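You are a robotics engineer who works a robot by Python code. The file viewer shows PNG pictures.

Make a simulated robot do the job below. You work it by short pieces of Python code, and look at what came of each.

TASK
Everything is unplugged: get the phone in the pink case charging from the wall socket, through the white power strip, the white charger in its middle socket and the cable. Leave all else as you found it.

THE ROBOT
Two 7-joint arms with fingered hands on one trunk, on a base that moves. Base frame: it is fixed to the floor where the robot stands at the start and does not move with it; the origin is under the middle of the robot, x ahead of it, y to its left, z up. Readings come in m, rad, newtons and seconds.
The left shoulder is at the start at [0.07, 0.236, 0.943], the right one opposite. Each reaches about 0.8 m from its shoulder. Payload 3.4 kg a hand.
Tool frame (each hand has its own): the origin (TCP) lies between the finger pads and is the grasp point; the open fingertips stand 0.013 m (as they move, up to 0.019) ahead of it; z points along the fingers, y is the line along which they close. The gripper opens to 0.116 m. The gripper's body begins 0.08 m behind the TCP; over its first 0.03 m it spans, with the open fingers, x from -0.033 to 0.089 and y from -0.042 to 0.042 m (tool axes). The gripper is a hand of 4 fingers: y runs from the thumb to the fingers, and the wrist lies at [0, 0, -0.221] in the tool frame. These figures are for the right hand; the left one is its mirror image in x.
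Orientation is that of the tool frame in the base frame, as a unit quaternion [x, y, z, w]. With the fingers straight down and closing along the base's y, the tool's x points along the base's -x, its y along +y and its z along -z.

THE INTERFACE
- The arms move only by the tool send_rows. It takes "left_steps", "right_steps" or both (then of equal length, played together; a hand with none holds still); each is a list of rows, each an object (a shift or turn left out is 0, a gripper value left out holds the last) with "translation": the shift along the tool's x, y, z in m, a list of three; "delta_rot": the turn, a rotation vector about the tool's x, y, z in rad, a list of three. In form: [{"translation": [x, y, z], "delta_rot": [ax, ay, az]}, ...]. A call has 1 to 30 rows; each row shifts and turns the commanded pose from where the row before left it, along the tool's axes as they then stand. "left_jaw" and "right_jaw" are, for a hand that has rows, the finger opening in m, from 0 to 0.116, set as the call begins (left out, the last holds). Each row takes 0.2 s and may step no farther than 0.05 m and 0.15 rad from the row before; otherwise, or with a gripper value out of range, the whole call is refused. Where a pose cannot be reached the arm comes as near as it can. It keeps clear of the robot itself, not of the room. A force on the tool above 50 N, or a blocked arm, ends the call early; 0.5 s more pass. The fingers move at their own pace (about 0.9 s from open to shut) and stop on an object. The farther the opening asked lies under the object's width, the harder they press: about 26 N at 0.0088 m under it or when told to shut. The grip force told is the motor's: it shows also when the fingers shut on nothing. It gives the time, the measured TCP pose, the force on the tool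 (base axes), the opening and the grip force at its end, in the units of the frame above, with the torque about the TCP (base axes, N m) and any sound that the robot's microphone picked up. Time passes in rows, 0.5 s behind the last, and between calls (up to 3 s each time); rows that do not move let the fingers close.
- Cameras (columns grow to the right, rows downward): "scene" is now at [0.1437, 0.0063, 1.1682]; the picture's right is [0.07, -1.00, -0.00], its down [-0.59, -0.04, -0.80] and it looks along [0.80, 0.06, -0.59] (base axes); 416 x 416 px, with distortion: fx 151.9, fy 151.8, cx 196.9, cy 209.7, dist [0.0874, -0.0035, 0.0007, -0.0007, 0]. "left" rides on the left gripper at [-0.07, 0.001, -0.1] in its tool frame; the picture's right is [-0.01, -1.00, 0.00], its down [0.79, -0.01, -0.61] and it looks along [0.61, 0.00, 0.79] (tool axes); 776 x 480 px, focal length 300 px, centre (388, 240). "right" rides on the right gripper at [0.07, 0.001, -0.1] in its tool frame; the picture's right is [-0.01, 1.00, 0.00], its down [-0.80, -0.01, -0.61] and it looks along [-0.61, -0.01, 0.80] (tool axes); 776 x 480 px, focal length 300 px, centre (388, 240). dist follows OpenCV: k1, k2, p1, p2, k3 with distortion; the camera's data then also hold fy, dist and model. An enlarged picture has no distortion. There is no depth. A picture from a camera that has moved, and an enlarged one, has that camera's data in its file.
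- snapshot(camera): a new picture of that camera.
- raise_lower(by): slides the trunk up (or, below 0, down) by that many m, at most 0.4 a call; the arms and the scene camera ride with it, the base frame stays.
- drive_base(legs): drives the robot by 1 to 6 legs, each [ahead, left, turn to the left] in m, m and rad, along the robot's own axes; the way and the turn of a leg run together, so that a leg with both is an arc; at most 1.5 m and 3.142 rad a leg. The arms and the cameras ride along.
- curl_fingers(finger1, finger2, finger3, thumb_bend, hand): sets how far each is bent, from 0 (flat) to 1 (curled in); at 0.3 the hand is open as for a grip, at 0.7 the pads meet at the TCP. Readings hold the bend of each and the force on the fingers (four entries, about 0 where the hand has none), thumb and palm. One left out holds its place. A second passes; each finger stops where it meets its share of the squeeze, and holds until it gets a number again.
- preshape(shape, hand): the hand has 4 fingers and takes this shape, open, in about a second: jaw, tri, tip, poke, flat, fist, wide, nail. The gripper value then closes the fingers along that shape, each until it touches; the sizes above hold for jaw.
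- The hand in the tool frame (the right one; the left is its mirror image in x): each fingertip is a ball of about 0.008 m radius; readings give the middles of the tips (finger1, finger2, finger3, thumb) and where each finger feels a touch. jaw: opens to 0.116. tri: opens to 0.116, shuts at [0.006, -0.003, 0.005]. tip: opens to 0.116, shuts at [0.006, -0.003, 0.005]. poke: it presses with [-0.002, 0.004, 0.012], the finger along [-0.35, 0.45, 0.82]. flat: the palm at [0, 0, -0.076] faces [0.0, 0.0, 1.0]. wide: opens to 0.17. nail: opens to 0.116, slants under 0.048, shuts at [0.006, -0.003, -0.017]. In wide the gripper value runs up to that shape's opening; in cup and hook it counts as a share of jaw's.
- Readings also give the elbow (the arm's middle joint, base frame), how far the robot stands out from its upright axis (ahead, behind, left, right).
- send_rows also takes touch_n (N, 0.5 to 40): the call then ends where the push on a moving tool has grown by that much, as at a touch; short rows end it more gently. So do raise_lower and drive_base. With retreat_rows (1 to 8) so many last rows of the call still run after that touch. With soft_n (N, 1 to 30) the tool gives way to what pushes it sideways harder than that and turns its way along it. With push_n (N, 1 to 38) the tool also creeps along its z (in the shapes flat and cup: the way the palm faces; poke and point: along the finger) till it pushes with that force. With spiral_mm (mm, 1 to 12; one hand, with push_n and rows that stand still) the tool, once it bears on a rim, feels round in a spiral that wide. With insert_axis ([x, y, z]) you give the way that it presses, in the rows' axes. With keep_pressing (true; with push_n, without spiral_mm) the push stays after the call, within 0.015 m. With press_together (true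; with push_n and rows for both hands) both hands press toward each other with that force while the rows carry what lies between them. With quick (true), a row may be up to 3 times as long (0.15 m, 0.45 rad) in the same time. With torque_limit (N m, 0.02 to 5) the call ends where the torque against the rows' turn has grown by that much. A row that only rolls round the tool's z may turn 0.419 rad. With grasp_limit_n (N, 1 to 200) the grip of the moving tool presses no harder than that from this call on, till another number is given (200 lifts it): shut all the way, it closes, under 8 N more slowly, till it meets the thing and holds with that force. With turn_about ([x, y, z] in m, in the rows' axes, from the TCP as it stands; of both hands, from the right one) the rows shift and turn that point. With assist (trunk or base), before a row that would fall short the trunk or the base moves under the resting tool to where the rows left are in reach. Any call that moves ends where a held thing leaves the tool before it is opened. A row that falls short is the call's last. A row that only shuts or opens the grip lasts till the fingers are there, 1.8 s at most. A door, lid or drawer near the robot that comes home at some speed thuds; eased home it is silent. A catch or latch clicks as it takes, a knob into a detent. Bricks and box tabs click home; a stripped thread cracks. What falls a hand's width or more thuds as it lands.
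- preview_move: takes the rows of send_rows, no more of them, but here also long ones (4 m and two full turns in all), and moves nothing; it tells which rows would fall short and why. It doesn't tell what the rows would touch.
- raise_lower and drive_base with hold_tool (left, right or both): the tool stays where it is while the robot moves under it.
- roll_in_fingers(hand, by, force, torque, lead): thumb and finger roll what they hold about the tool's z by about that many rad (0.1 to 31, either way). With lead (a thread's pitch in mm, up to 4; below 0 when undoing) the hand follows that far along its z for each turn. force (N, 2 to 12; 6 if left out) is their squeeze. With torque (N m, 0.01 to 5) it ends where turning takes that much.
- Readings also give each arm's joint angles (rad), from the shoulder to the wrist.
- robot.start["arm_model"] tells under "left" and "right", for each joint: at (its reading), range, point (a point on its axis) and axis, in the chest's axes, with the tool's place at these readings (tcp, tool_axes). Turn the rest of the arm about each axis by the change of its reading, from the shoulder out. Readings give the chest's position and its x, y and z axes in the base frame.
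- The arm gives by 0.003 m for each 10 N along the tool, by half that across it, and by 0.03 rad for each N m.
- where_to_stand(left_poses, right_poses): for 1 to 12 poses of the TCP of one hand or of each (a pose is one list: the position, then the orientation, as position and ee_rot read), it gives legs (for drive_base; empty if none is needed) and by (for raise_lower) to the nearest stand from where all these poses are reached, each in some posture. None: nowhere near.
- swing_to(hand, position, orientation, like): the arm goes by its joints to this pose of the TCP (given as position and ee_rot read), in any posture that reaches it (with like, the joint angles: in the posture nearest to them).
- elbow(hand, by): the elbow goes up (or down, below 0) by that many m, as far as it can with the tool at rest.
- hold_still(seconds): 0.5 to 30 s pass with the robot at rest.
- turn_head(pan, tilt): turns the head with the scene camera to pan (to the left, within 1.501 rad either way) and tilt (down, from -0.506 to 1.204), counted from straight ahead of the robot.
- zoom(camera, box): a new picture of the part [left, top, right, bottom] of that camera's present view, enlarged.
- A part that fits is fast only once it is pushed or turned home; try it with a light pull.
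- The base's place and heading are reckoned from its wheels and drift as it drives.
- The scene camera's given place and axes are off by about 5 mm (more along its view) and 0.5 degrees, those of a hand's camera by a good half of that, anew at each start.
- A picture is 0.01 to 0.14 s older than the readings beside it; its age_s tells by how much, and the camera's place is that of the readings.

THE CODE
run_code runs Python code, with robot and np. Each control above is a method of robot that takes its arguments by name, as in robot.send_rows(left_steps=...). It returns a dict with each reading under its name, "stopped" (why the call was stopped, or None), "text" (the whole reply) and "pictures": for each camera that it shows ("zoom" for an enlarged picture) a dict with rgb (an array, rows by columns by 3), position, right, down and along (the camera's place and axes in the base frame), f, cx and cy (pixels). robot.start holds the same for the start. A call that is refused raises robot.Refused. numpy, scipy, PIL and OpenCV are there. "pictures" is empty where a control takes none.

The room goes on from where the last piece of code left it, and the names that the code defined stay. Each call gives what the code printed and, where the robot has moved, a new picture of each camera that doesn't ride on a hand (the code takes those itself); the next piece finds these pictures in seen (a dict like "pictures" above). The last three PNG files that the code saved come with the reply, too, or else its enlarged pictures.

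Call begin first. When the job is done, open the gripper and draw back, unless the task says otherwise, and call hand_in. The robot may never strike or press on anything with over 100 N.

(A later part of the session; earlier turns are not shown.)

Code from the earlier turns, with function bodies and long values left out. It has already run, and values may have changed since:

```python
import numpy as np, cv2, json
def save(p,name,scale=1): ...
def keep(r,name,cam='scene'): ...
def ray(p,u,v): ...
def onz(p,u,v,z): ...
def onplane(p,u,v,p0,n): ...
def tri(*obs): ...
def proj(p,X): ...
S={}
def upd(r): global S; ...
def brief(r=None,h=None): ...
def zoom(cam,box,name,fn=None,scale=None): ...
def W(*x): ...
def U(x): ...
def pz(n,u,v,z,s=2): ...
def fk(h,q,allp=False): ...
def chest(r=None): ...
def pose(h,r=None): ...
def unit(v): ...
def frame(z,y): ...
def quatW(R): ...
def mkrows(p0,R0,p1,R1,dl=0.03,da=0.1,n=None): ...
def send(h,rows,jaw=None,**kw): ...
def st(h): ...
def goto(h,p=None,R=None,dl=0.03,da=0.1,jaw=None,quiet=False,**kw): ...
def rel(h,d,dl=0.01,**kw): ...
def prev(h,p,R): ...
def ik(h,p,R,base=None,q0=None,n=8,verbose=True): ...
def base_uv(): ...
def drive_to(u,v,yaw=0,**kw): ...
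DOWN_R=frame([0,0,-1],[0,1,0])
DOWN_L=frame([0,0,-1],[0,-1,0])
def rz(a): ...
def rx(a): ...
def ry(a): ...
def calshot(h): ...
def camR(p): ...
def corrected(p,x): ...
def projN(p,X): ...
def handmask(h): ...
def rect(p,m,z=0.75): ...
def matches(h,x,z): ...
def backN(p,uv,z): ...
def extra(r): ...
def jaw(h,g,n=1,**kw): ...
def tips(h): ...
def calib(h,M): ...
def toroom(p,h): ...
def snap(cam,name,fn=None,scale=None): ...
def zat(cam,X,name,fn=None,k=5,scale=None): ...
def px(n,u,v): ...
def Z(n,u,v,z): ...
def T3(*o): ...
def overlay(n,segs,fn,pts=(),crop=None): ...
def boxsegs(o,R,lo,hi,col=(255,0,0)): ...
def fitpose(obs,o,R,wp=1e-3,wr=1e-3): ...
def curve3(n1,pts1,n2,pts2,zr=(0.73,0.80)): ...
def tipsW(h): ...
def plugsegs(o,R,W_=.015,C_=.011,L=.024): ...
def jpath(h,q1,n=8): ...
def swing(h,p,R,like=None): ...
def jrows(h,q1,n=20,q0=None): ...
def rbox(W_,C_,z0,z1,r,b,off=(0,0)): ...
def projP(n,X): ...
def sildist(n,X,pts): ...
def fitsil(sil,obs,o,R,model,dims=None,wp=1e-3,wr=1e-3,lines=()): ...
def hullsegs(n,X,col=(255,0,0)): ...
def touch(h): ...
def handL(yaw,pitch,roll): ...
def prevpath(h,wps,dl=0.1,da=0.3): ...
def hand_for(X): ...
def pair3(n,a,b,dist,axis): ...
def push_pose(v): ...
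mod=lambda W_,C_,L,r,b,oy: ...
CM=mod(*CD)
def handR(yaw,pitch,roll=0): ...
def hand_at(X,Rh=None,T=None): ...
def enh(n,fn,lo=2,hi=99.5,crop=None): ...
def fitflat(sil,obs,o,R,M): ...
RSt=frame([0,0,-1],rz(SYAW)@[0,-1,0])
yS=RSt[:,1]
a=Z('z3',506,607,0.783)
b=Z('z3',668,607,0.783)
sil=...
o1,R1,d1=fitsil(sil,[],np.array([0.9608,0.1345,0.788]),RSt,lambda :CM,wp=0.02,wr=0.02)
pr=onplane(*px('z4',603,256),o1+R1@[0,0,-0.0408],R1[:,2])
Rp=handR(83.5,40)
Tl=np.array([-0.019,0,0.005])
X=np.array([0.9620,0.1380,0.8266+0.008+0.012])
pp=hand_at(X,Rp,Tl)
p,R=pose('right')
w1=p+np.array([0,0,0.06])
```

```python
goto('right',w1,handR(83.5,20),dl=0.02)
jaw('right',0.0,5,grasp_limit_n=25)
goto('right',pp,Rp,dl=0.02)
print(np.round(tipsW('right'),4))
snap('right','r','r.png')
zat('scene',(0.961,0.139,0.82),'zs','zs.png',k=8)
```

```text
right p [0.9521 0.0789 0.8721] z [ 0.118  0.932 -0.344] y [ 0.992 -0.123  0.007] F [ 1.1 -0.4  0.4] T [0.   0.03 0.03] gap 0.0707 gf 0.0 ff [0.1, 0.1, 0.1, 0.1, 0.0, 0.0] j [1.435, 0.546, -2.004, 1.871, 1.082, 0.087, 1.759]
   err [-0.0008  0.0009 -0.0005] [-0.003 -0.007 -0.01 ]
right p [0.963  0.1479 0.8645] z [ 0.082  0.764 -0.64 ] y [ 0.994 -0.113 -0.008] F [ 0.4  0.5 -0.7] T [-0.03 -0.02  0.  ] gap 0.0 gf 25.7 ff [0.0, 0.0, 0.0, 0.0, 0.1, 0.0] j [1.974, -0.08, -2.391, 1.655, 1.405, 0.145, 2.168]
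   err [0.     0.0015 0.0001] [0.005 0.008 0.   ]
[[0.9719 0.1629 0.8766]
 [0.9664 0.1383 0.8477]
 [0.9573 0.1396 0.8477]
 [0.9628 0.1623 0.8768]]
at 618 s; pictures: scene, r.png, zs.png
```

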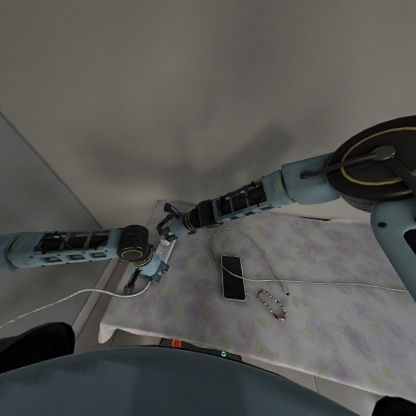

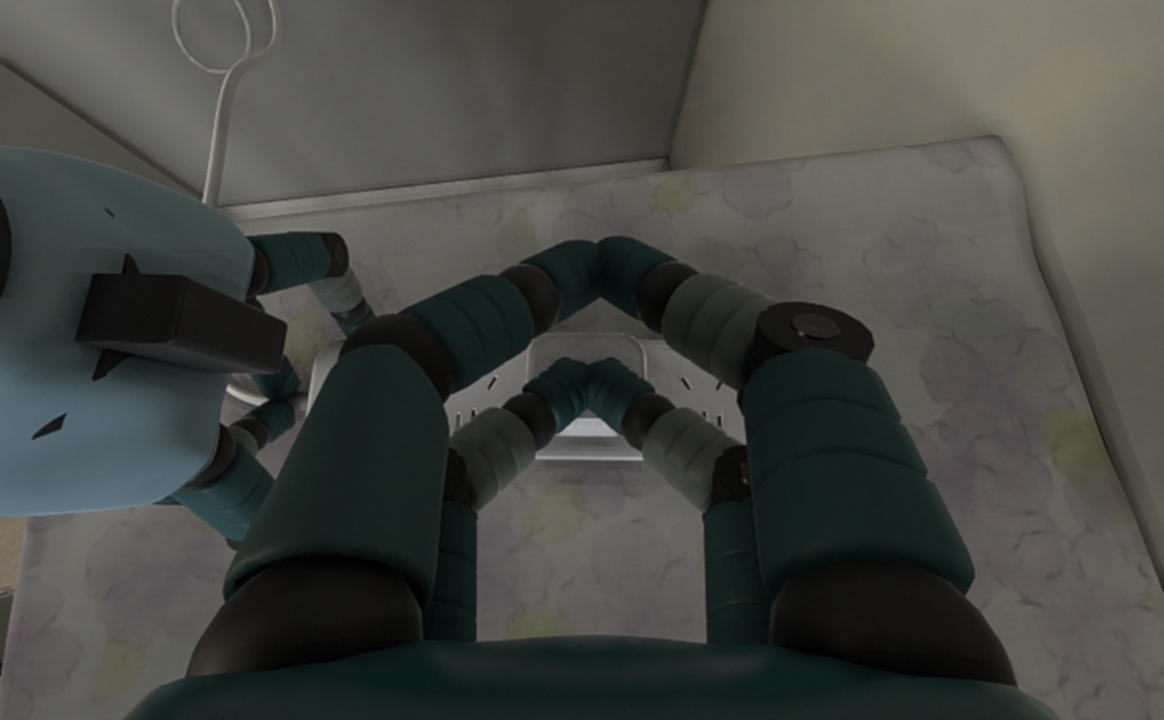

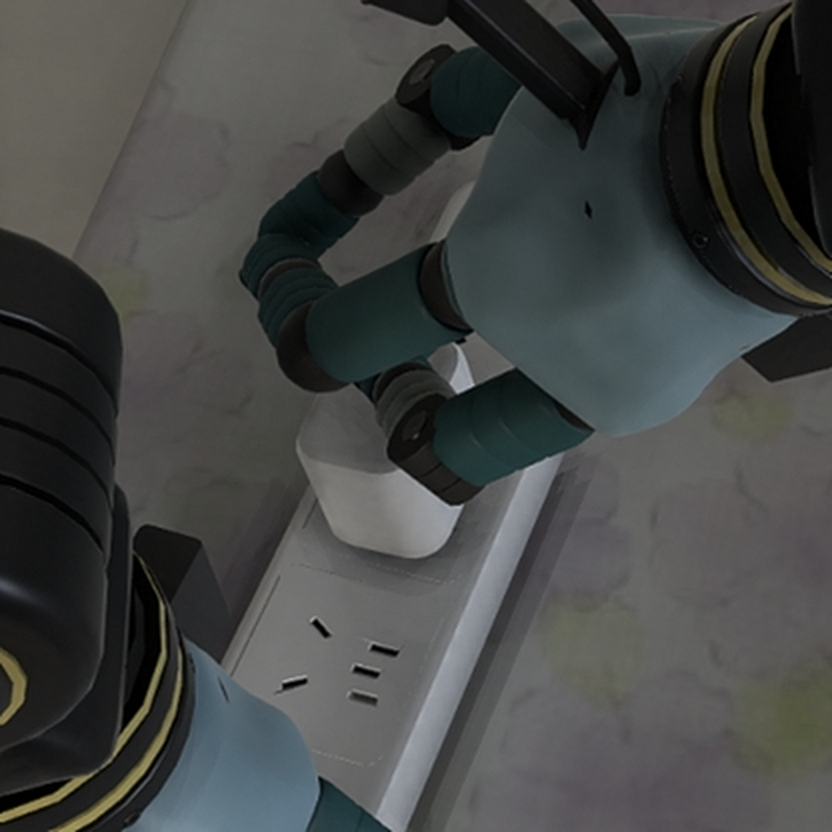

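```python
r=rel('right',(0,0,-0.018),dl=0.003,touch_n=4); touch('right')
print(np.round(tipsW('right'),4))
p,R=pose('right'); zt0=p[2]
ax=(R.T@np.array([0,0,-1.])).tolist()
d=R.T@yS
rows=[{}]*2+[{'translation':(d*s*0.0007).tolist()} for s in [1,1,1,0,0,-1,-1,0,1,1,-1,-1]]+[{}]*3
r=send('right',rows,push_n=26,insert_axis=ax)
st('right'); touch('right'); print('dz',pose('right')[0][2]-zt0)
zat('scene',(0.961,0.139,0.82),'zs','zs.png',k=8)
snap('right','r','r.png')
```

```text
STOPPED: stopped in row 6 (right hand): the force on the tool changed by as much as was asked; the commanded pose now lies on the row's line, as far along as the tool got
  >> stopped in row 6 (right hand): the force on the tool changed by as much as was asked; the commanded pose now lies on the row's line, as far along as the tool got
right p [0.966  0.1466 0.8522] z [ 0.082  0.764 -0.64 ] y [ 0.994 -0.113 -0.008] F [-0.1 -0.6  2.5] T [-0.02  0.04 -0.02] gap 0.0 gf 25.0 ff [0.0, 0.0, 0.0, 0.1, 0.1, 0.1] j [1.922, -0.073, -2.384, 1.63, 1.403, 0.127, 2.128]
[]
[[0.9749 0.1616 0.8643]
 [0.9694 0.1371 0.8354]
 [0.9603 0.1384 0.8354]
 [0.9658 0.1611 0.8645]]
  >> heard: snap
right p [0.9627 0.145  0.8486] z [ 0.085  0.769 -0.634] y [ 0.994 -0.113 -0.003] F [ 0.3  0.9 26.1] T [-0.14 -0.07  0.  ] gap 0.0 gf 24.7 ff [0.1, 0.0, 0.0, 0.0, 0.0, 0.0] j [1.887, -0.047, -2.361, 1.628, 1.408, 0.105, 2.08]
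[]
dz -0.0035999999999999366
at 623 s; pictures: scene, zs.png, r.png
```

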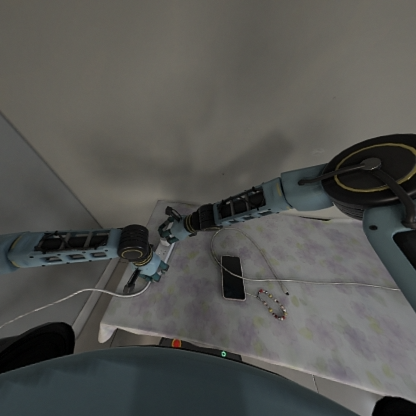

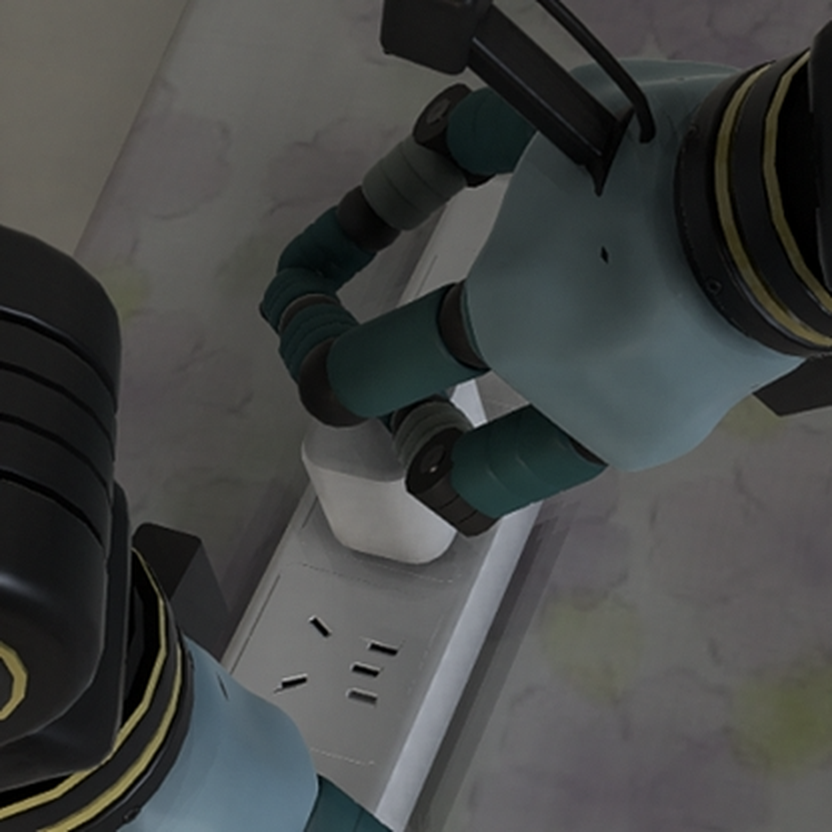

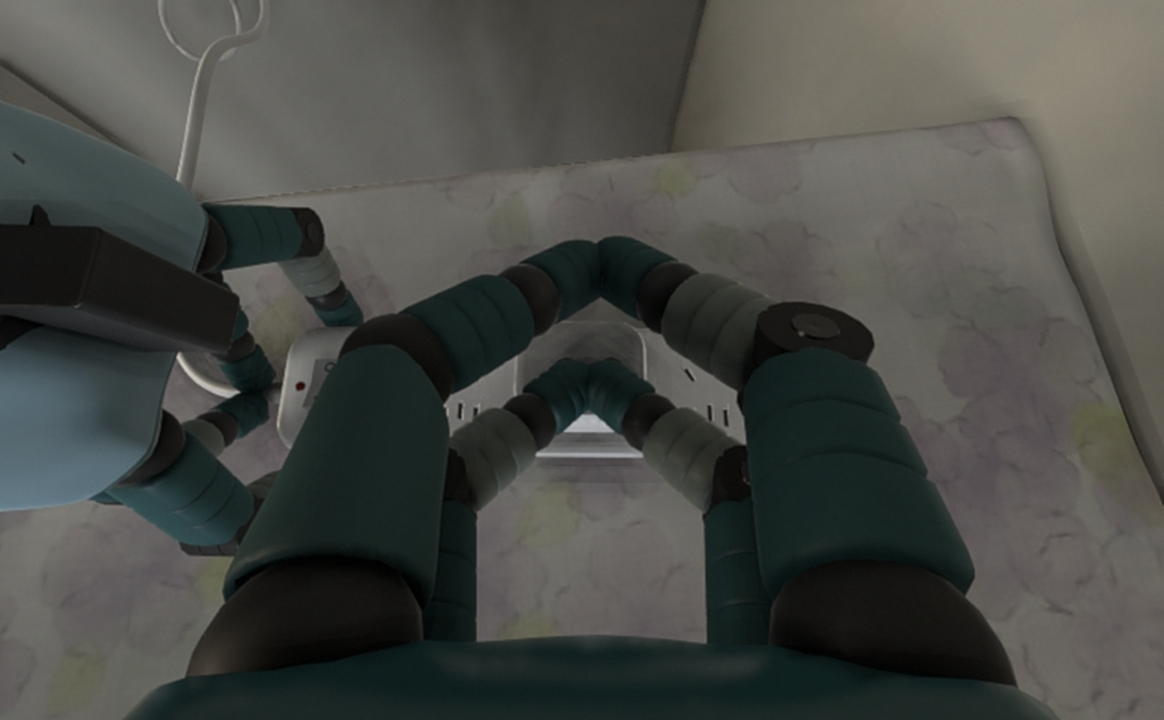

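```python
r=rel('right',(0,0,0.03),dl=0.01)
jaw('right',0.08,3)
goto('right',np.array([0.953,0.070,0.84]),handR(83.5,15),dl=0.02)
goto('right',np.array([0.953,0.070,0.812]),handR(83.5,3),dl=0.02)
snap('right','r','r.png')
zat('right',(0.961,0.139,0.795),'z3','z3.png',k=5)
zat('right',(0.961,0.143,0.82),'z4','z4.png',k=5)
```

```text
right p [0.9633 0.1459 0.8688] z [ 0.08   0.763 -0.641] y [ 0.994 -0.111 -0.009] F [ 1.2  1.  -0.9] T [ 0.02  0.   -0.01] gap 0.0 gf 25.1 ff [0.0, 0.0, 0.0, 0.0, 0.1, 0.1] j [2.0, -0.084, -2.398, 1.662, 1.386, 0.155, 2.206]
right p [0.9537 0.0713 0.8406] z [ 0.112  0.96  -0.258] y [ 0.993 -0.115  0.002] F [ 0.2 -0.2  0.5] T [-0.    0.01  0.  ] gap 0.0785 gf 0.0 ff [0.0, 0.0, 0.2, 0.0, 0.0, 0.0] j [1.377, 0.51, -2.098, 1.754, 1.047, 0.311, 1.742]
   err [0.0007 0.0013 0.0006] [ 0.    -0.002 -0.002]
right p [0.9534 0.0683 0.8133] z [ 0.108  0.993 -0.056] y [ 0.994 -0.108 -0.001] F [ 0.3 -0.1 -0.8] T [-0.01  0.02  0.  ] gap 0.0785 gf 0.1 ff [0.1, 0.1, 0.0, 0.0, 0.1, 0.1] j [1.203, 0.445, -2.115, 1.532, 0.96, 0.635, 1.737]
   err [ 0.0004 -0.0017  0.0013] [-0.003  0.001  0.005]
at 629 s; pictures: scene, r.png, z3.png, z4.png
```

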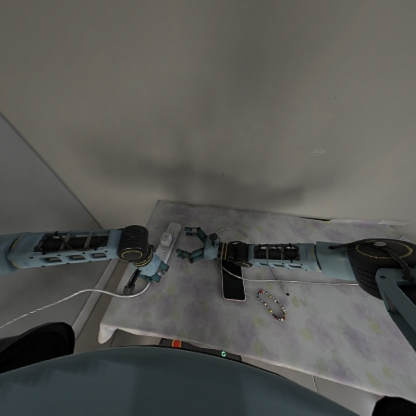

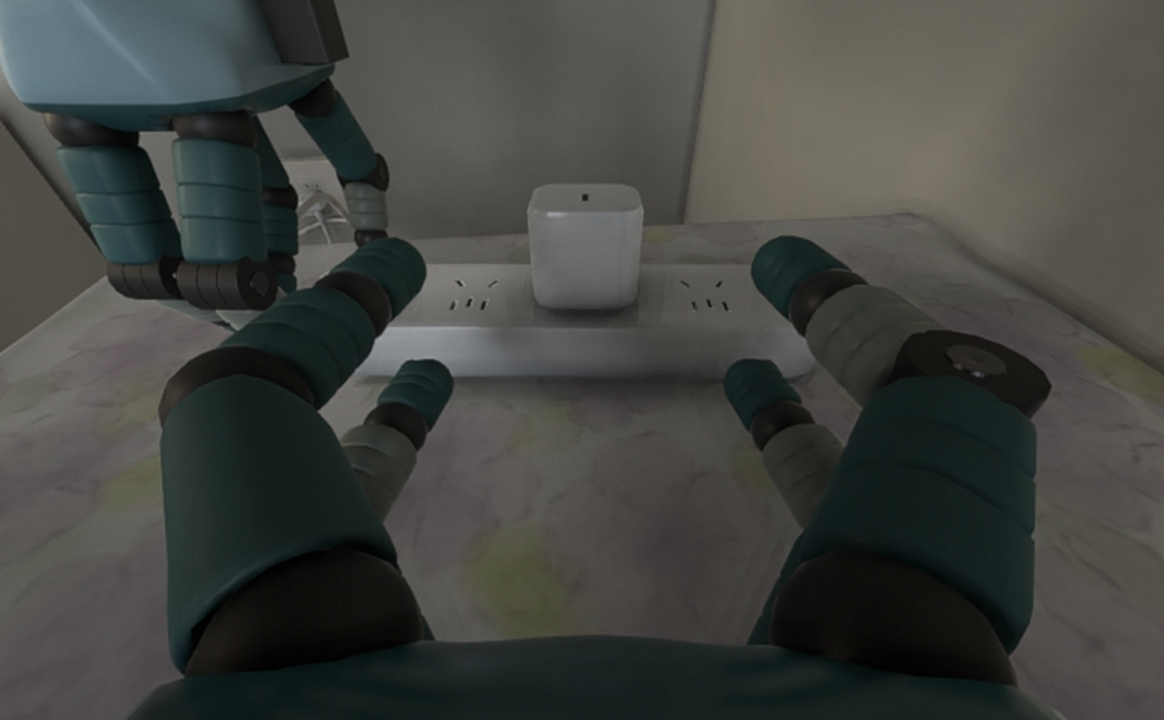

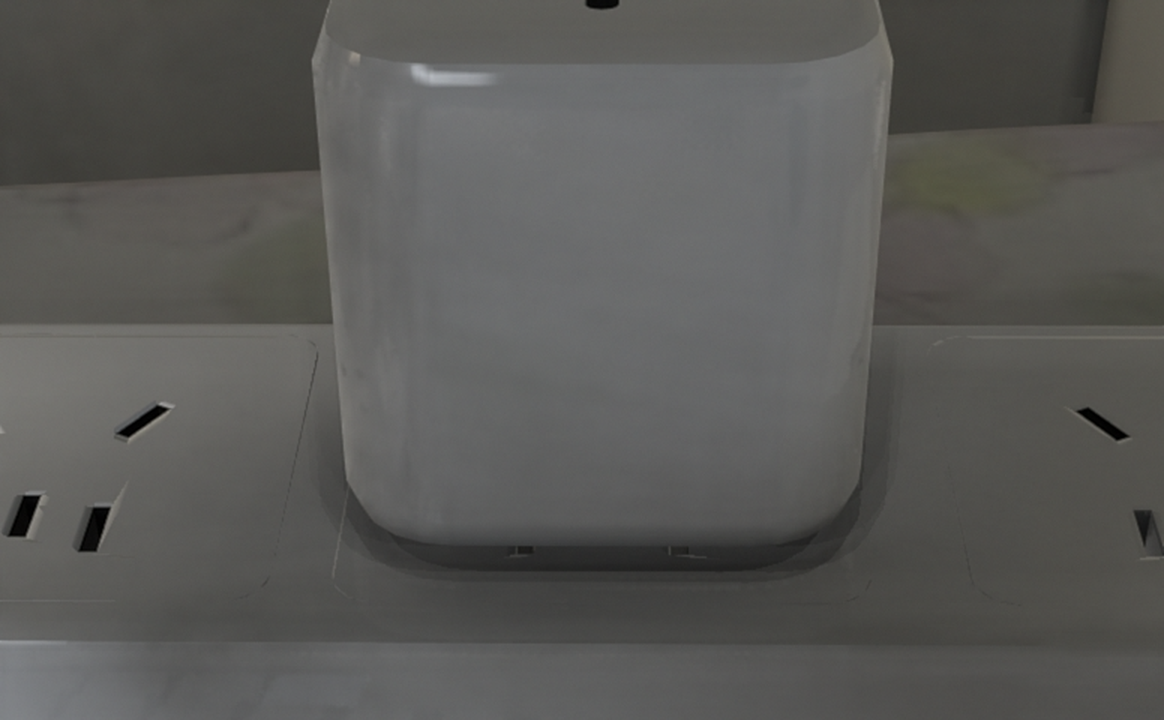

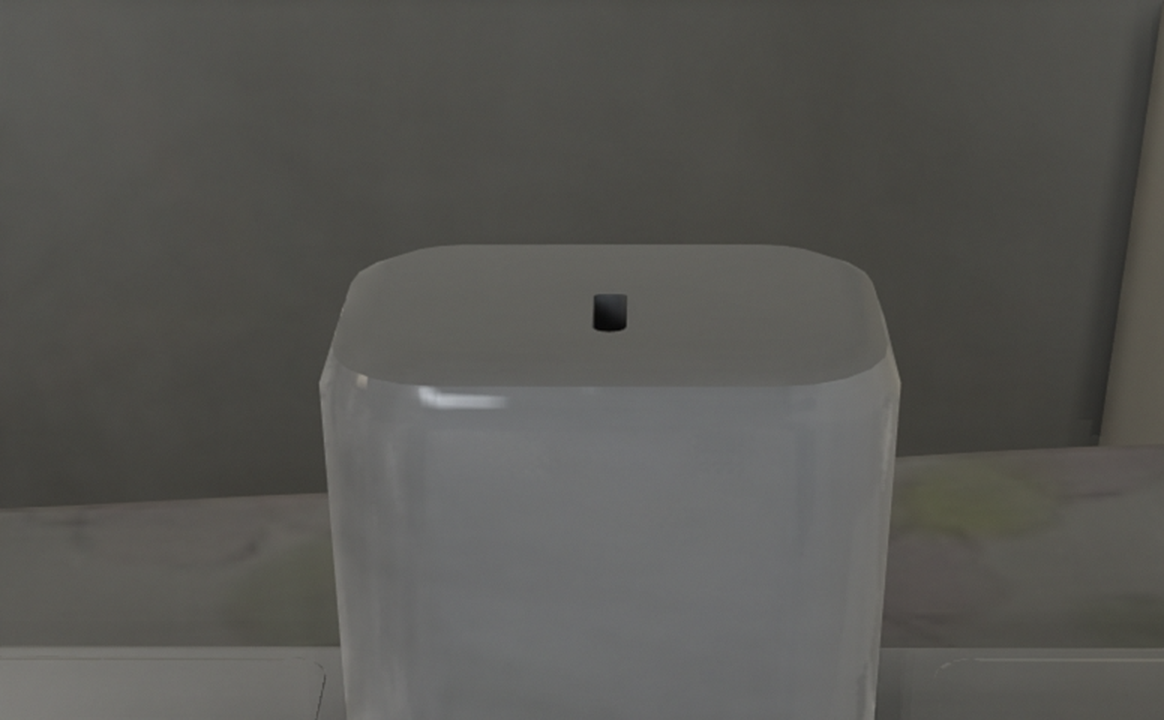

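```python
sil={'z3':[(430,543),(600,546),(770,546),(347,480),(860,483),(313,62),(892,65),(330,290),(875,290)],
     'z4':[(450,245),(600,245),(780,245),(320,385),(901,386),(347,290),(874,290)]}
o1,R1,d1=fitsil(sil,[],np.array([0.9608,0.1345,0.784]),RSt,lambda :CM,wp=0.02,wr=0.02)
print(o1,R1)
pr=onplane(*px('z4',610,313),o1+R1@[0,0,-0.0408],R1[:,2]); print('port',pr,R1.T@(pr-o1))
for roll in (90,-90):
    Rr=handR(83.5,8,roll); print(roll,Rr[:,0])
    ik('right',np.array([0.953,0.05,0.825]),Rr,n=1)
    prevpath('right',[(np.array([0.953,0.05,0.85]),handR(83.5,8,0)),(np.array([0.953,0.05,0.85]),Rr),(np.array([0.953,0.05,0.825]),Rr)])
```

```text
res [-1.2 -0.2  0.8  1.1  2.6 -0.6 -0.6  1.8  1.2  1.5  0.9  1.3 -0.   0.7
 -2.6 -4.5]
sd(2px) [0.0001 0.0007 0.0004 0.0197 0.0037 0.0107]
[0.9622 0.137  0.7827] [[ 0.993  -0.1179 -0.0026]
 [-0.1179 -0.993  -0.0115]
 [-0.0012  0.0117 -0.9999]]
port [0.963  0.1433 0.8234] [-0.     -0.0059 -0.0408]
90 [ 0.9936 -0.1132  0.    ]
  none
8 right hand would fall short: row 7, 8 (row 7: joint 3, 7 at its end (1 is at the shoulder); short by 0.001 m and 0.105 rad; another posture of the arm reaches the last pose; with assist the robot looks for a place from which the rows are in reach)
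-90 [-0.9936  0.1132  0.    ]
  margin 0.85 [ 0.58  0.6  -1.22  1.66 -0.73  0.45  1.41] elbow [ 0.75 -0.41  0.94]
8 every row is in reach
at 629 s; pictures: scene
```

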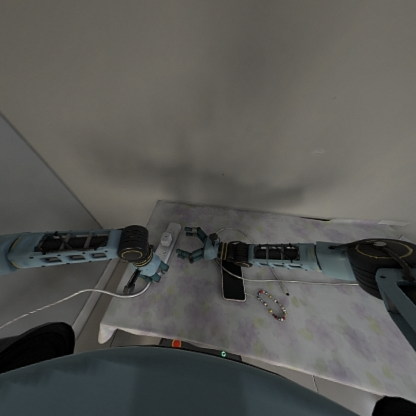

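```python
goto('right',np.array([0.953,0.04,0.86]),handR(83.5,8,0),jaw=0.0,quiet=True)
Rr=handR(83.5,5,-90)
goto('right',np.array([0.953,0.04,0.86]),Rr,quiet=True)
goto('right',np.array([0.953,0.04,0.822]),Rr,dl=0.01,touch_n=5)
snap('right','r','r.png')
zat('right',(0.961,0.139,0.79),'z3','z3.png',k=6)
```

```text
right p [0.9518 0.0396 0.8241] z [ 0.113  0.99  -0.089] y [0.012 0.088 0.996] F [ 0.2 -0.4  0.3] T [ 0.04 -0.   -0.01] gap 0.0 gf 24.6 ff [0.0, 0.1, 0.0, 0.1, 0.0, 0.0] j [1.052, 0.635, -1.852, 1.651, 0.524, 0.476, 0.447]
   err [-0.0012 -0.0004  0.0021] [-0.002  0.002 -0.   ]
at 636 s; pictures: scene, r.png, z3.png
```

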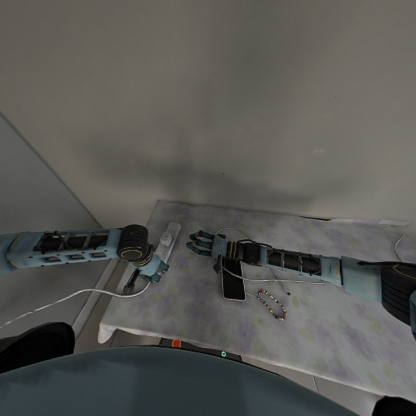

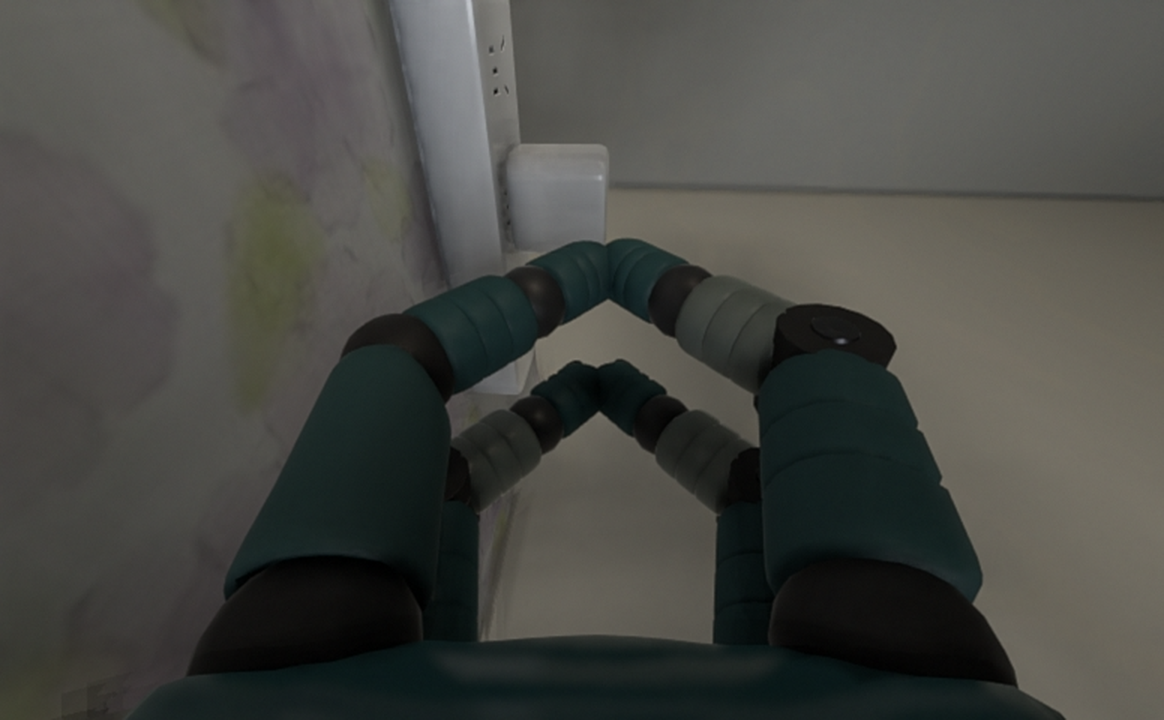

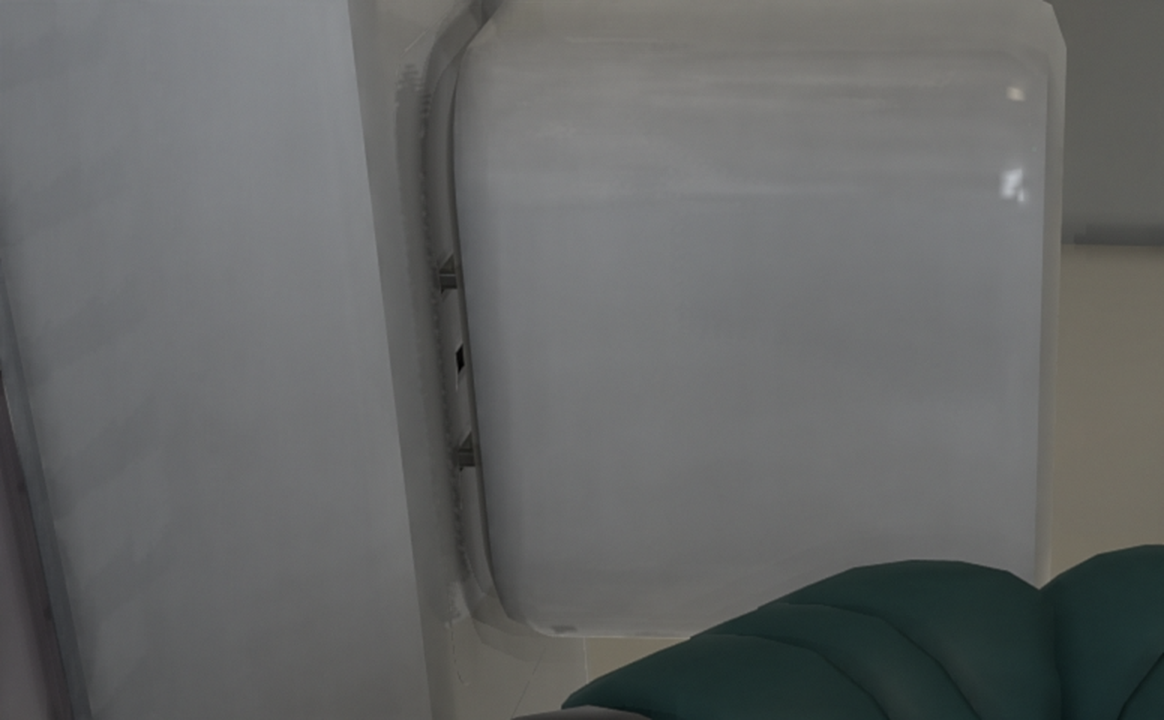

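```python
pv,Rv=pose('right')
goto('right',np.array([0.953,0.04,0.88]),Rr,quiet=True)
goto('right',np.array([0.953,0.06,0.89]),handR(83.5,20,0),quiet=True)
X=np.array([0.9620,0.1385,0.8235+0.008+0.010])
goto('right',hand_at(X,Rp,Tl)+[0,0,0.015],Rp,dl=0.02,quiet=True)
goto('right',hand_at(X,Rp,Tl),Rp,dl=0.02)
r=rel('right',(0,0,-0.016),dl=0.003,touch_n=4)
p,R=pose('right'); zt0=p[2]
ax=(R.T@np.array([0,0,-1.])).tolist()
d=R.T@yS; e=R.T@RSt[:,0]
rows=[{}]*3+[{'translation':(d*s*0.0006).tolist()} for s in [1,1,-1,-1,-1,1]]+[{'translation':(e*s*0.0006).tolist()} for s in [1,-1,-1,1]]+[{}]*3
r=send('right',rows,push_n=30,insert_axis=ax)
st('right'); print('dz',pose('right')[0][2]-zt0)
r=rel('right',(0,0,0.04),dl=0.01)
goto('right',np.array([0.953,0.05,0.89]),handR(83.5,20,0),quiet=True)
goto('right',np.array([0.953,0.04,0.87]),Rr,quiet=True)
goto('right',pv,Rv,dl=0.01,touch_n=5)
zat('right',(0.961,0.139,0.79),'z4','z4.png',k=6)
```

```text
right p [0.962 0.147 0.861] z [ 0.089  0.762 -0.642] y [ 0.993 -0.116 -0.   ] F [-0.5  0.9  0. ] T [0.02 0.01 0.03] gap 0.0 gf 24.8 ff [0.0, 0.0, 0.0, 0.0, 0.1, 0.0] j [1.7, 0.143, -2.084, 1.669, 1.562, -0.194, 1.684]
   err [-0.0009  0.0001  0.0017] [ 0.002 -0.    -0.003]
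STOPPED: stopped in row 6 (right hand): the force on the tool changed by as much as was asked; the commanded pose now lies on the row's line, as far along as the tool got
  >> stopped in row 6 (right hand): the force on the tool changed by as much as was asked; the commanded pose now lies on the row's line, as far along as the tool got
right p [0.963  0.1481 0.8482] z [ 0.089  0.762 -0.642] y [ 0.993 -0.116 -0.   ] F [ 0.1  0.  -0.2] T [0.01 0.01 0.02] gap 0.0001 gf 24.5 ff [0.0, 0.0, 0.0, 0.0, 0.1, 0.1] j [1.621, 0.155, -2.046, 1.642, 1.496, -0.227, 1.677]
right p [0.9642 0.147  0.8473] z [ 0.097  0.765 -0.637] y [ 0.993 -0.116  0.012] F [ 0.9 -1.5 30.4] T [-0.25 -0.17  0.  ] gap 0.0006 gf 24.7 ff [0.0, 0.0, 0.1, 0.0, 0.0, 0.0] j [1.607, 0.155, -2.044, 1.63, 1.48, -0.222, 1.672]
dz -0.0008999999999999009
right p [0.9632 0.1468 0.8748] z [ 0.09   0.761 -0.642] y [ 0.993 -0.116  0.002] F [-0.4  0.4  0.1] T [-0.01  0.01  0.01] gap 0.0 gf 25.0 ff [0.0, 0.1, 0.0, 0.0, 0.0, 0.0] j [1.655, 0.183, -1.995, 1.681, 1.532, -0.281, 1.66]
right p [0.951  0.0405 0.8261] z [ 0.113  0.99  -0.084] y [0.009 0.084 0.996] F [-0.4 -0.3  0.3] T [0.02 0.   0.02] gap 0.0 gf 24.9 ff [0.2, 0.0, 0.0, 0.1, 0.1, 0.0] j [0.295, 0.494, -0.86, 1.663, 2.073, -0.656, -1.587]
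   err [-0.0008  0.001   0.002 ] [ 0.004 -0.003  0.   ]
at 658 s; pictures: scene, z4.png
```

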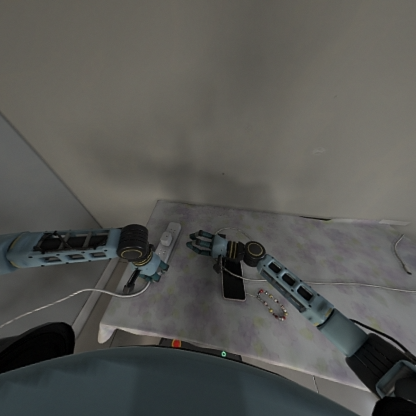

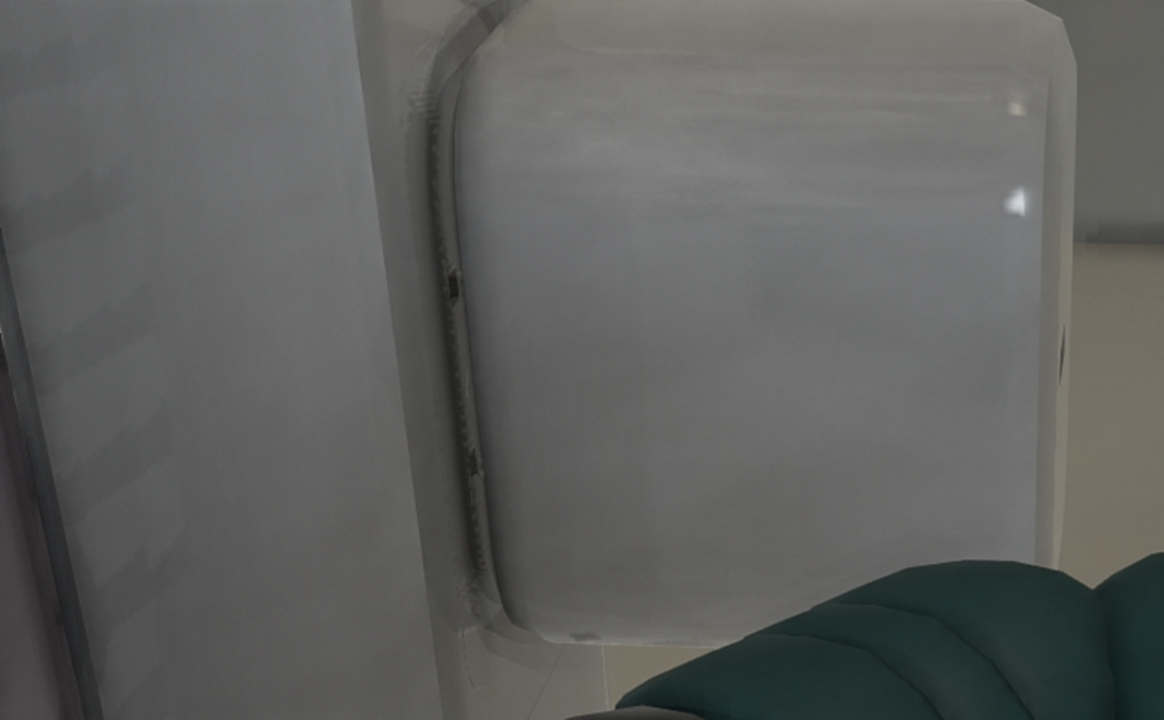

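```python
goto('right',np.array([0.94,0.0,0.92]),Rr,quiet=True)
Rd=frame([0,0,-1],[0,1,0]); print(DOWN_R,DOWN_L)
for yaw in (0,45,90,-45,-90,180):
    print(yaw); ik('right',np.array([0.88,-0.2,0.93]),rz(yaw)@DOWN_R,n=1)
upd(robot.hold_still(seconds=1.0)); st('left'); st('right')
snap('scene','s','s.png')
```

```text
[[-1.  0.  0.]
 [ 0.  1.  0.]
 [ 0.  0. -1.]] [[ 1.  0.  0.]
 [ 0. -1.  0.]
 [ 0.  0. -1.]]
0
  margin 0.18 [ 1.79  1.   -1.7   2.34  1.69 -1.53 -0.23] elbow [ 0.78 -0.49  1.16]
45
  margin 0.18 [ 1.79  1.   -1.7   2.34  1.69 -1.53 -1.02] elbow [ 0.78 -0.49  1.16]
90
  margin 0.18 [ 1.78  1.   -1.69  2.34  1.69 -1.53 -1.8 ] elbow [ 0.78 -0.49  1.16]
-45
  margin 0.18 [ 1.79  1.   -1.7   2.34  1.69 -1.53  0.55] elbow [ 0.78 -0.49  1.16]
-90
  margin 0.18 [ 1.79  1.   -1.7   2.34  1.69 -1.53  1.34] elbow [ 0.78 -0.49  1.16]
180
  margin 0.18 [-0.7   2.35  0.78  2.34  1.95 -1.13  2.8 ] elbow [ 0.76 -0.45  1.27]
left p [0.8362 0.163  0.7729] z [-0.008  0.008 -1.   ] y [-0.135 -0.991 -0.007] F [0.1 0.9 2.5] T [0.04 0.05 0.01] gap 0.0127 gf 11.9 ff [0.1, 10.8, 10.6, 0.1, 0.0, 0.0] j [0.99, 1.155, -1.517, 2.398, 1.058, -1.435, -0.443]
right p [0.9394 0.0006 0.9205] z [ 0.116  0.989 -0.094] y [0.015 0.093 0.996] F [-0.4  0.4 -0.3] T [-0.03 -0.01 -0.04] gap 0.0 gf 25.0 ff [0.1, 0.0, 0.0, 0.1, 0.0, 0.0] j [0.382, 0.763, -0.841, 2.018, 2.047, -0.565, -1.264]
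at 661 s; pictures: scene, s.png
```

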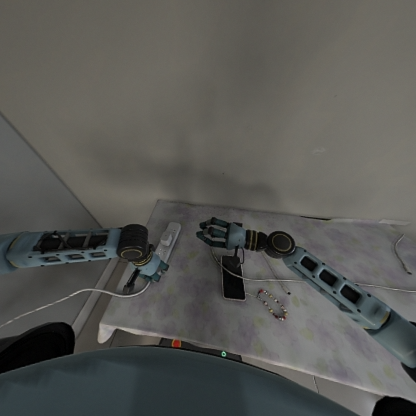

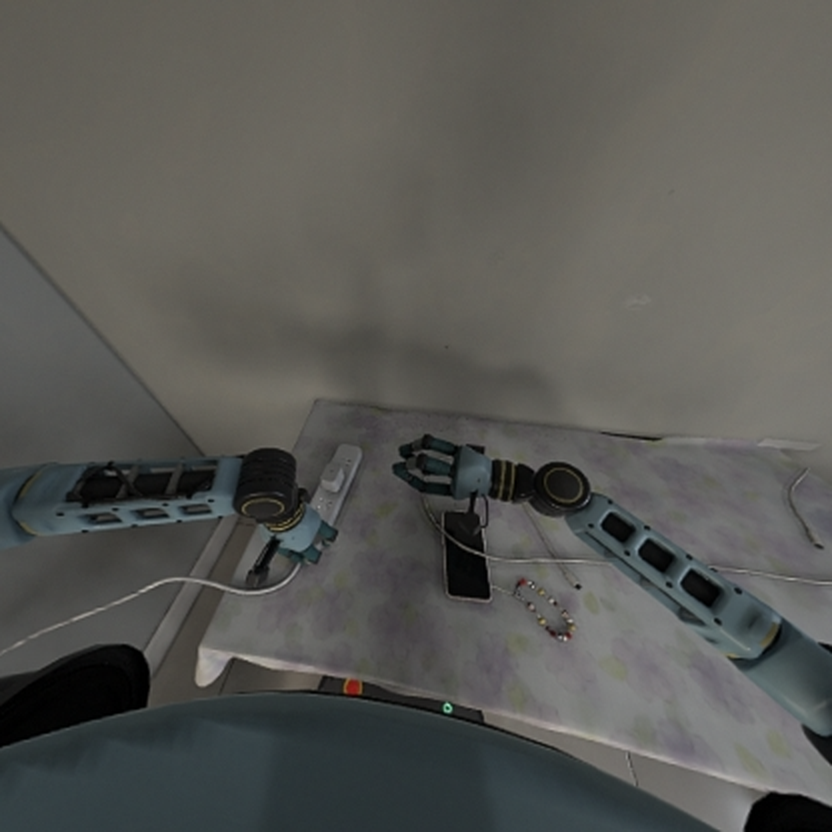

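```python
p,R=pose('left')
goto('left',np.array([0.838,0.118,p[2]]),rz(5)@DOWN_L,dl=0.004,da=0.03,touch_n=8)
upd(robot.hold_still(seconds=1.0)); st('left')
snap('left','l','l.png')
zat('scene',(0.93,0.12,0.79),'zs','zs.png',k=4)
```

```text
left p [0.8372 0.119  0.7723] z [ 0.002  0.002 -1.   ] y [ 0.084 -0.996 -0.002] F [-0.   3.2  2. ] T [ 0.01  0.09 -0.05] gap 0.0127 gf 11.7 ff [0.0, 10.8, 10.8, 0.0, 0.1, 0.0] j [0.963, 0.976, -1.492, 2.36, 1.028, -1.513, -0.108]
   err [-0.0008  0.001  -0.0006] [ 0.002 -0.002 -0.003]
left p [0.8371 0.1188 0.7723] z [ 0.002  0.002 -1.   ] y [ 0.084 -0.996 -0.002] F [-1.3  3.1  2.6] T [ 0.01  0.15 -0.06] gap 0.0127 gf 11.8 ff [0.1, 10.7, 10.7, 0.1, 0.0, 0.0] j [0.963, 0.976, -1.492, 2.36, 1.028, -1.513, -0.108]
at 665 s; pictures: scene, l.png, zs.png
```

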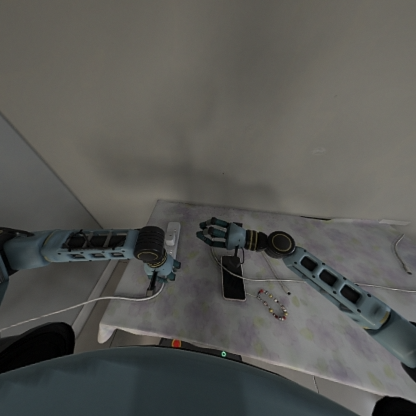

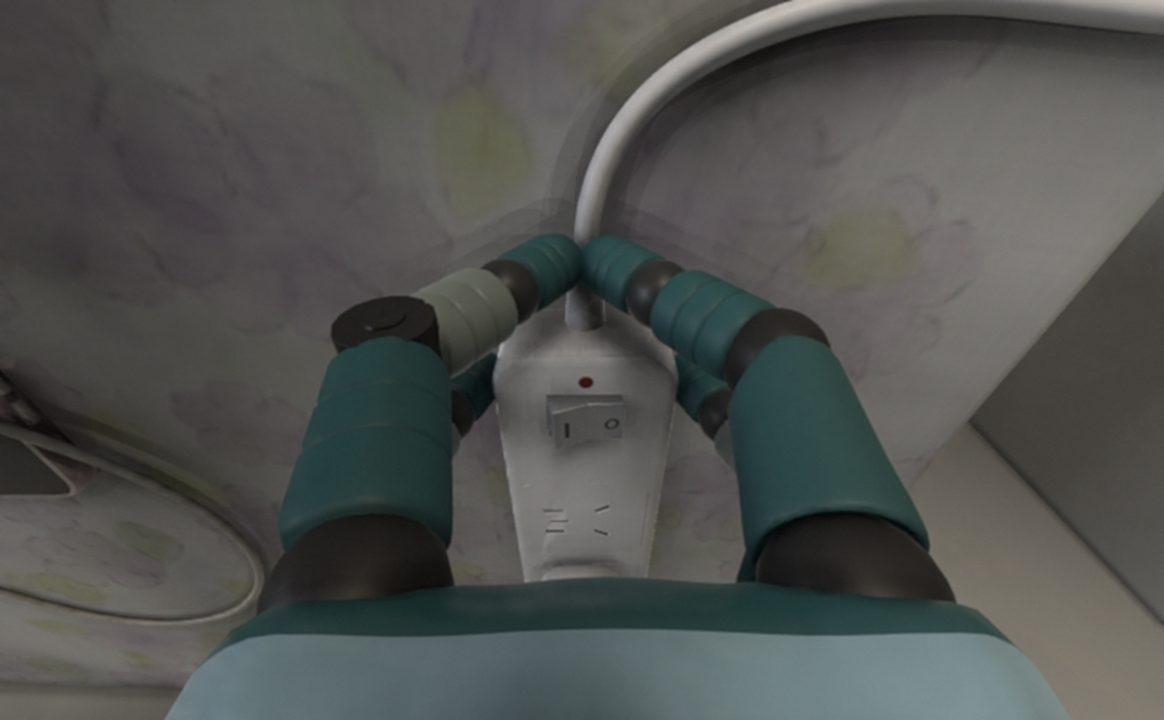

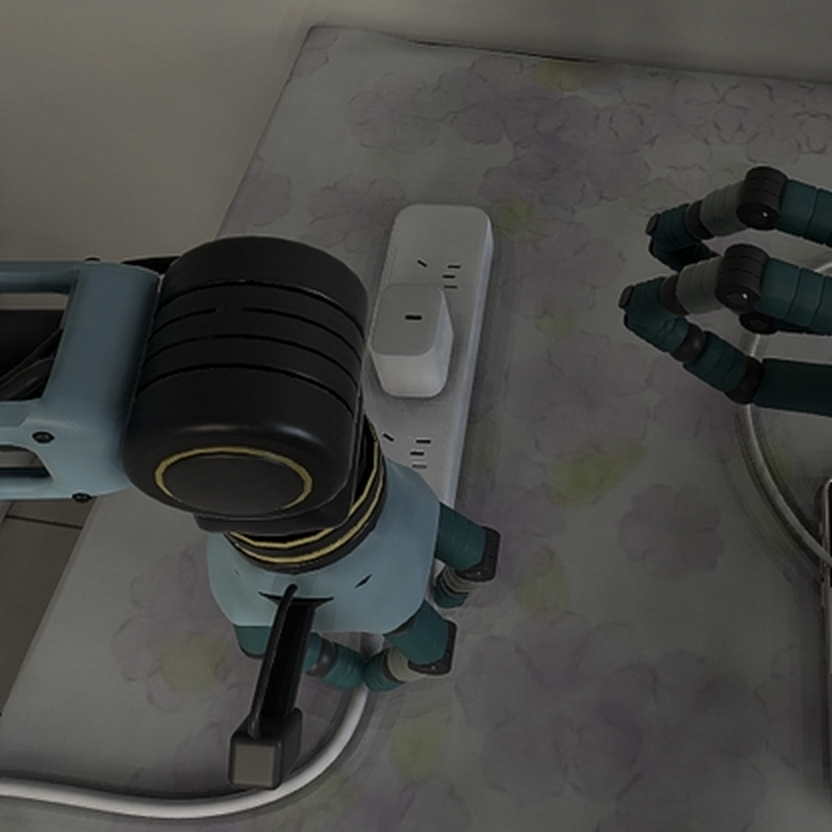

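```python
rel('left',(0,0.003,0),dl=0.001)
upd(robot.hold_still(seconds=1.0)); st('left')
jaw('left',0.08,5)
upd(robot.hold_still(seconds=2.0)); st('left'); touch('left')
snap('left','l','l.png')
zat('scene',(0.93,0.12,0.79),'zs','zs.png',k=4)
```

```text
left p [0.8372 0.12   0.7731] z [-0.     0.002 -1.   ] y [ 0.082 -0.997 -0.002] F [-1.4 -0.5  1.5] T [ 0.01  0.09 -0.12] gap 0.0127 gf 11.9 ff [0.1, 11.6, 9.5, 0.0, 0.1, 0.0] j [0.963, 0.986, -1.492, 2.363, 1.028, -1.508, -0.117]
left p [0.8373 0.1203 0.7731] z [-0.001  0.004 -1.   ] y [ 0.082 -0.997 -0.004] F [-0.4  0.7  0.6] T [ 0.    0.14 -0.09] gap 0.0127 gf 11.8 ff [0.0, 11.6, 9.5, 0.0, 0.0, 0.0] j [0.963, 0.988, -1.492, 2.363, 1.03, -1.508, -0.119]
left p [0.8376 0.1199 0.7728] z [ 0.004  0.003 -1.   ] y [ 0.084 -0.996 -0.002] F [-0.4  2.   0.4] T [-0.02 -0.04  0.03] gap 0.0794 gf 0.0 ff [0.1, 0.0, 1.0, 0.0, 0.0, 0.0] j [0.963, 0.99, -1.491, 2.365, 1.026, -1.506, -0.113]
['left_touch: [-, -, [0.0178, -0.0409, 0.0052], -]']
at 671 s; pictures: scene, l.png, zs.png
```

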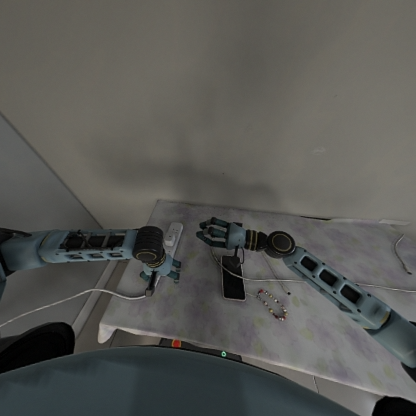

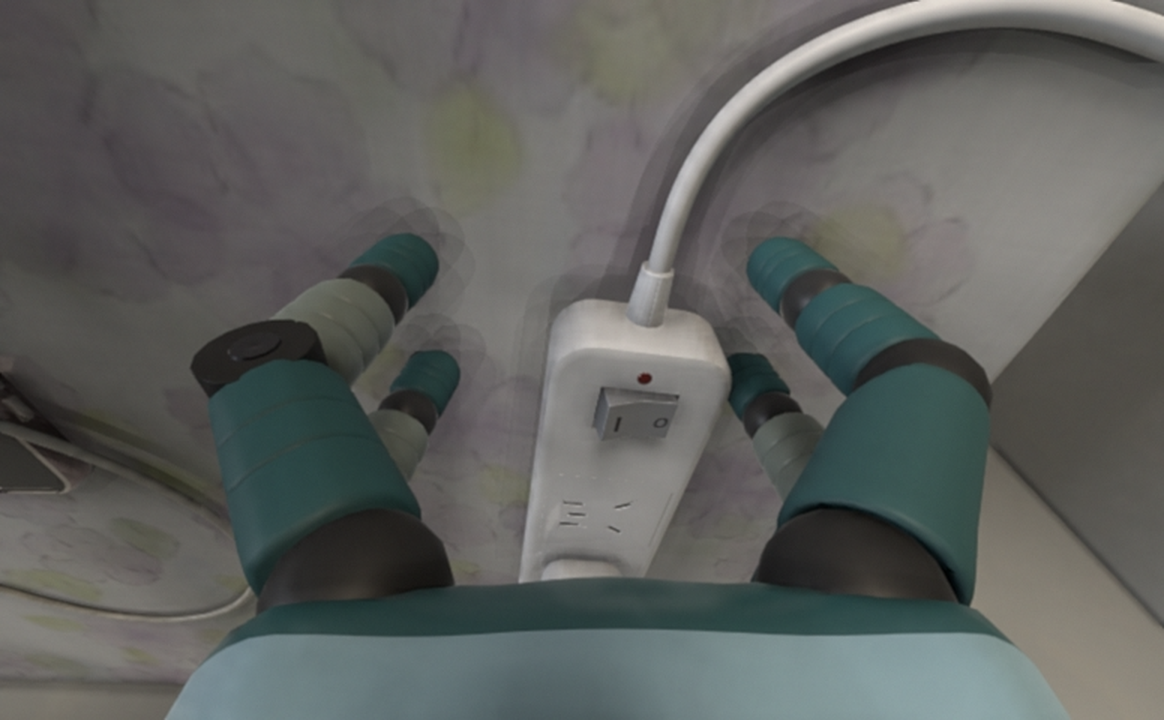

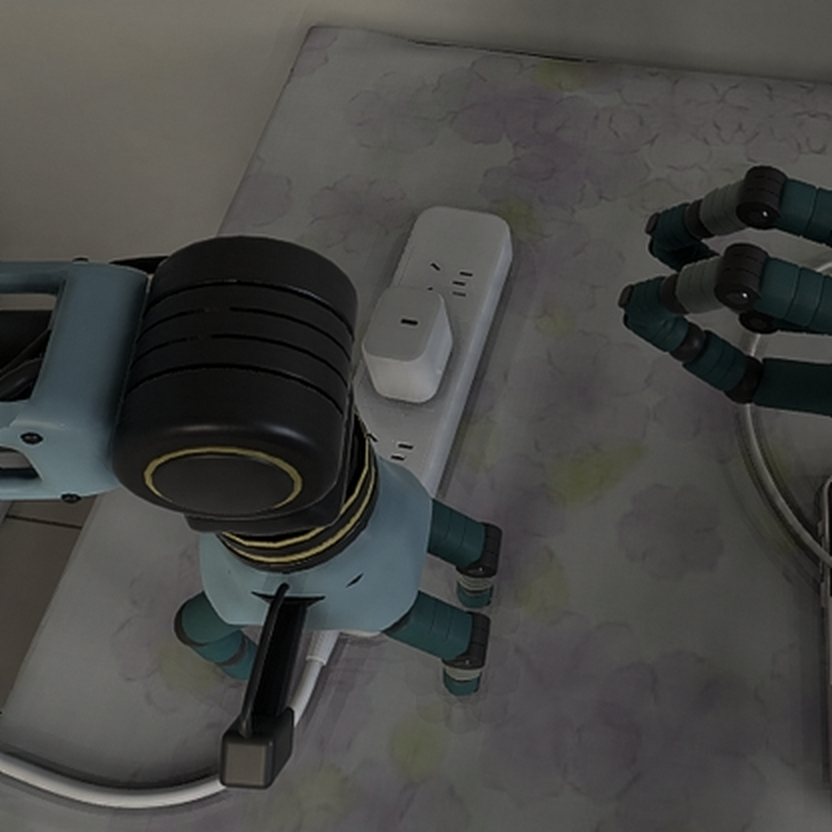

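```python
jaw('left',0.1,3)
for i in range(6):
    send('left',[{'translation':(pose('left')[1].T@np.array([0,0.004,0])).tolist()}]*2+[{}]*3)
    print(pose('left')[0],S['left_finger forces']); touch('left')
    if max(S['left_finger forces'])<0.3: break
upd(robot.hold_still(seconds=3.0))
snap('left','l','l.png')
zat('scene',(0.93,0.12,0.79),'zs','zs.png',k=4)
snap('scene','s','s.png')
```

```text
[0.8373 0.1272 0.7726] [0.0, 0.0, 0.0, 0.0, 0.0, 0.0]
[]
at 676 s; pictures: scene, l.png, zs.png, s.png
```

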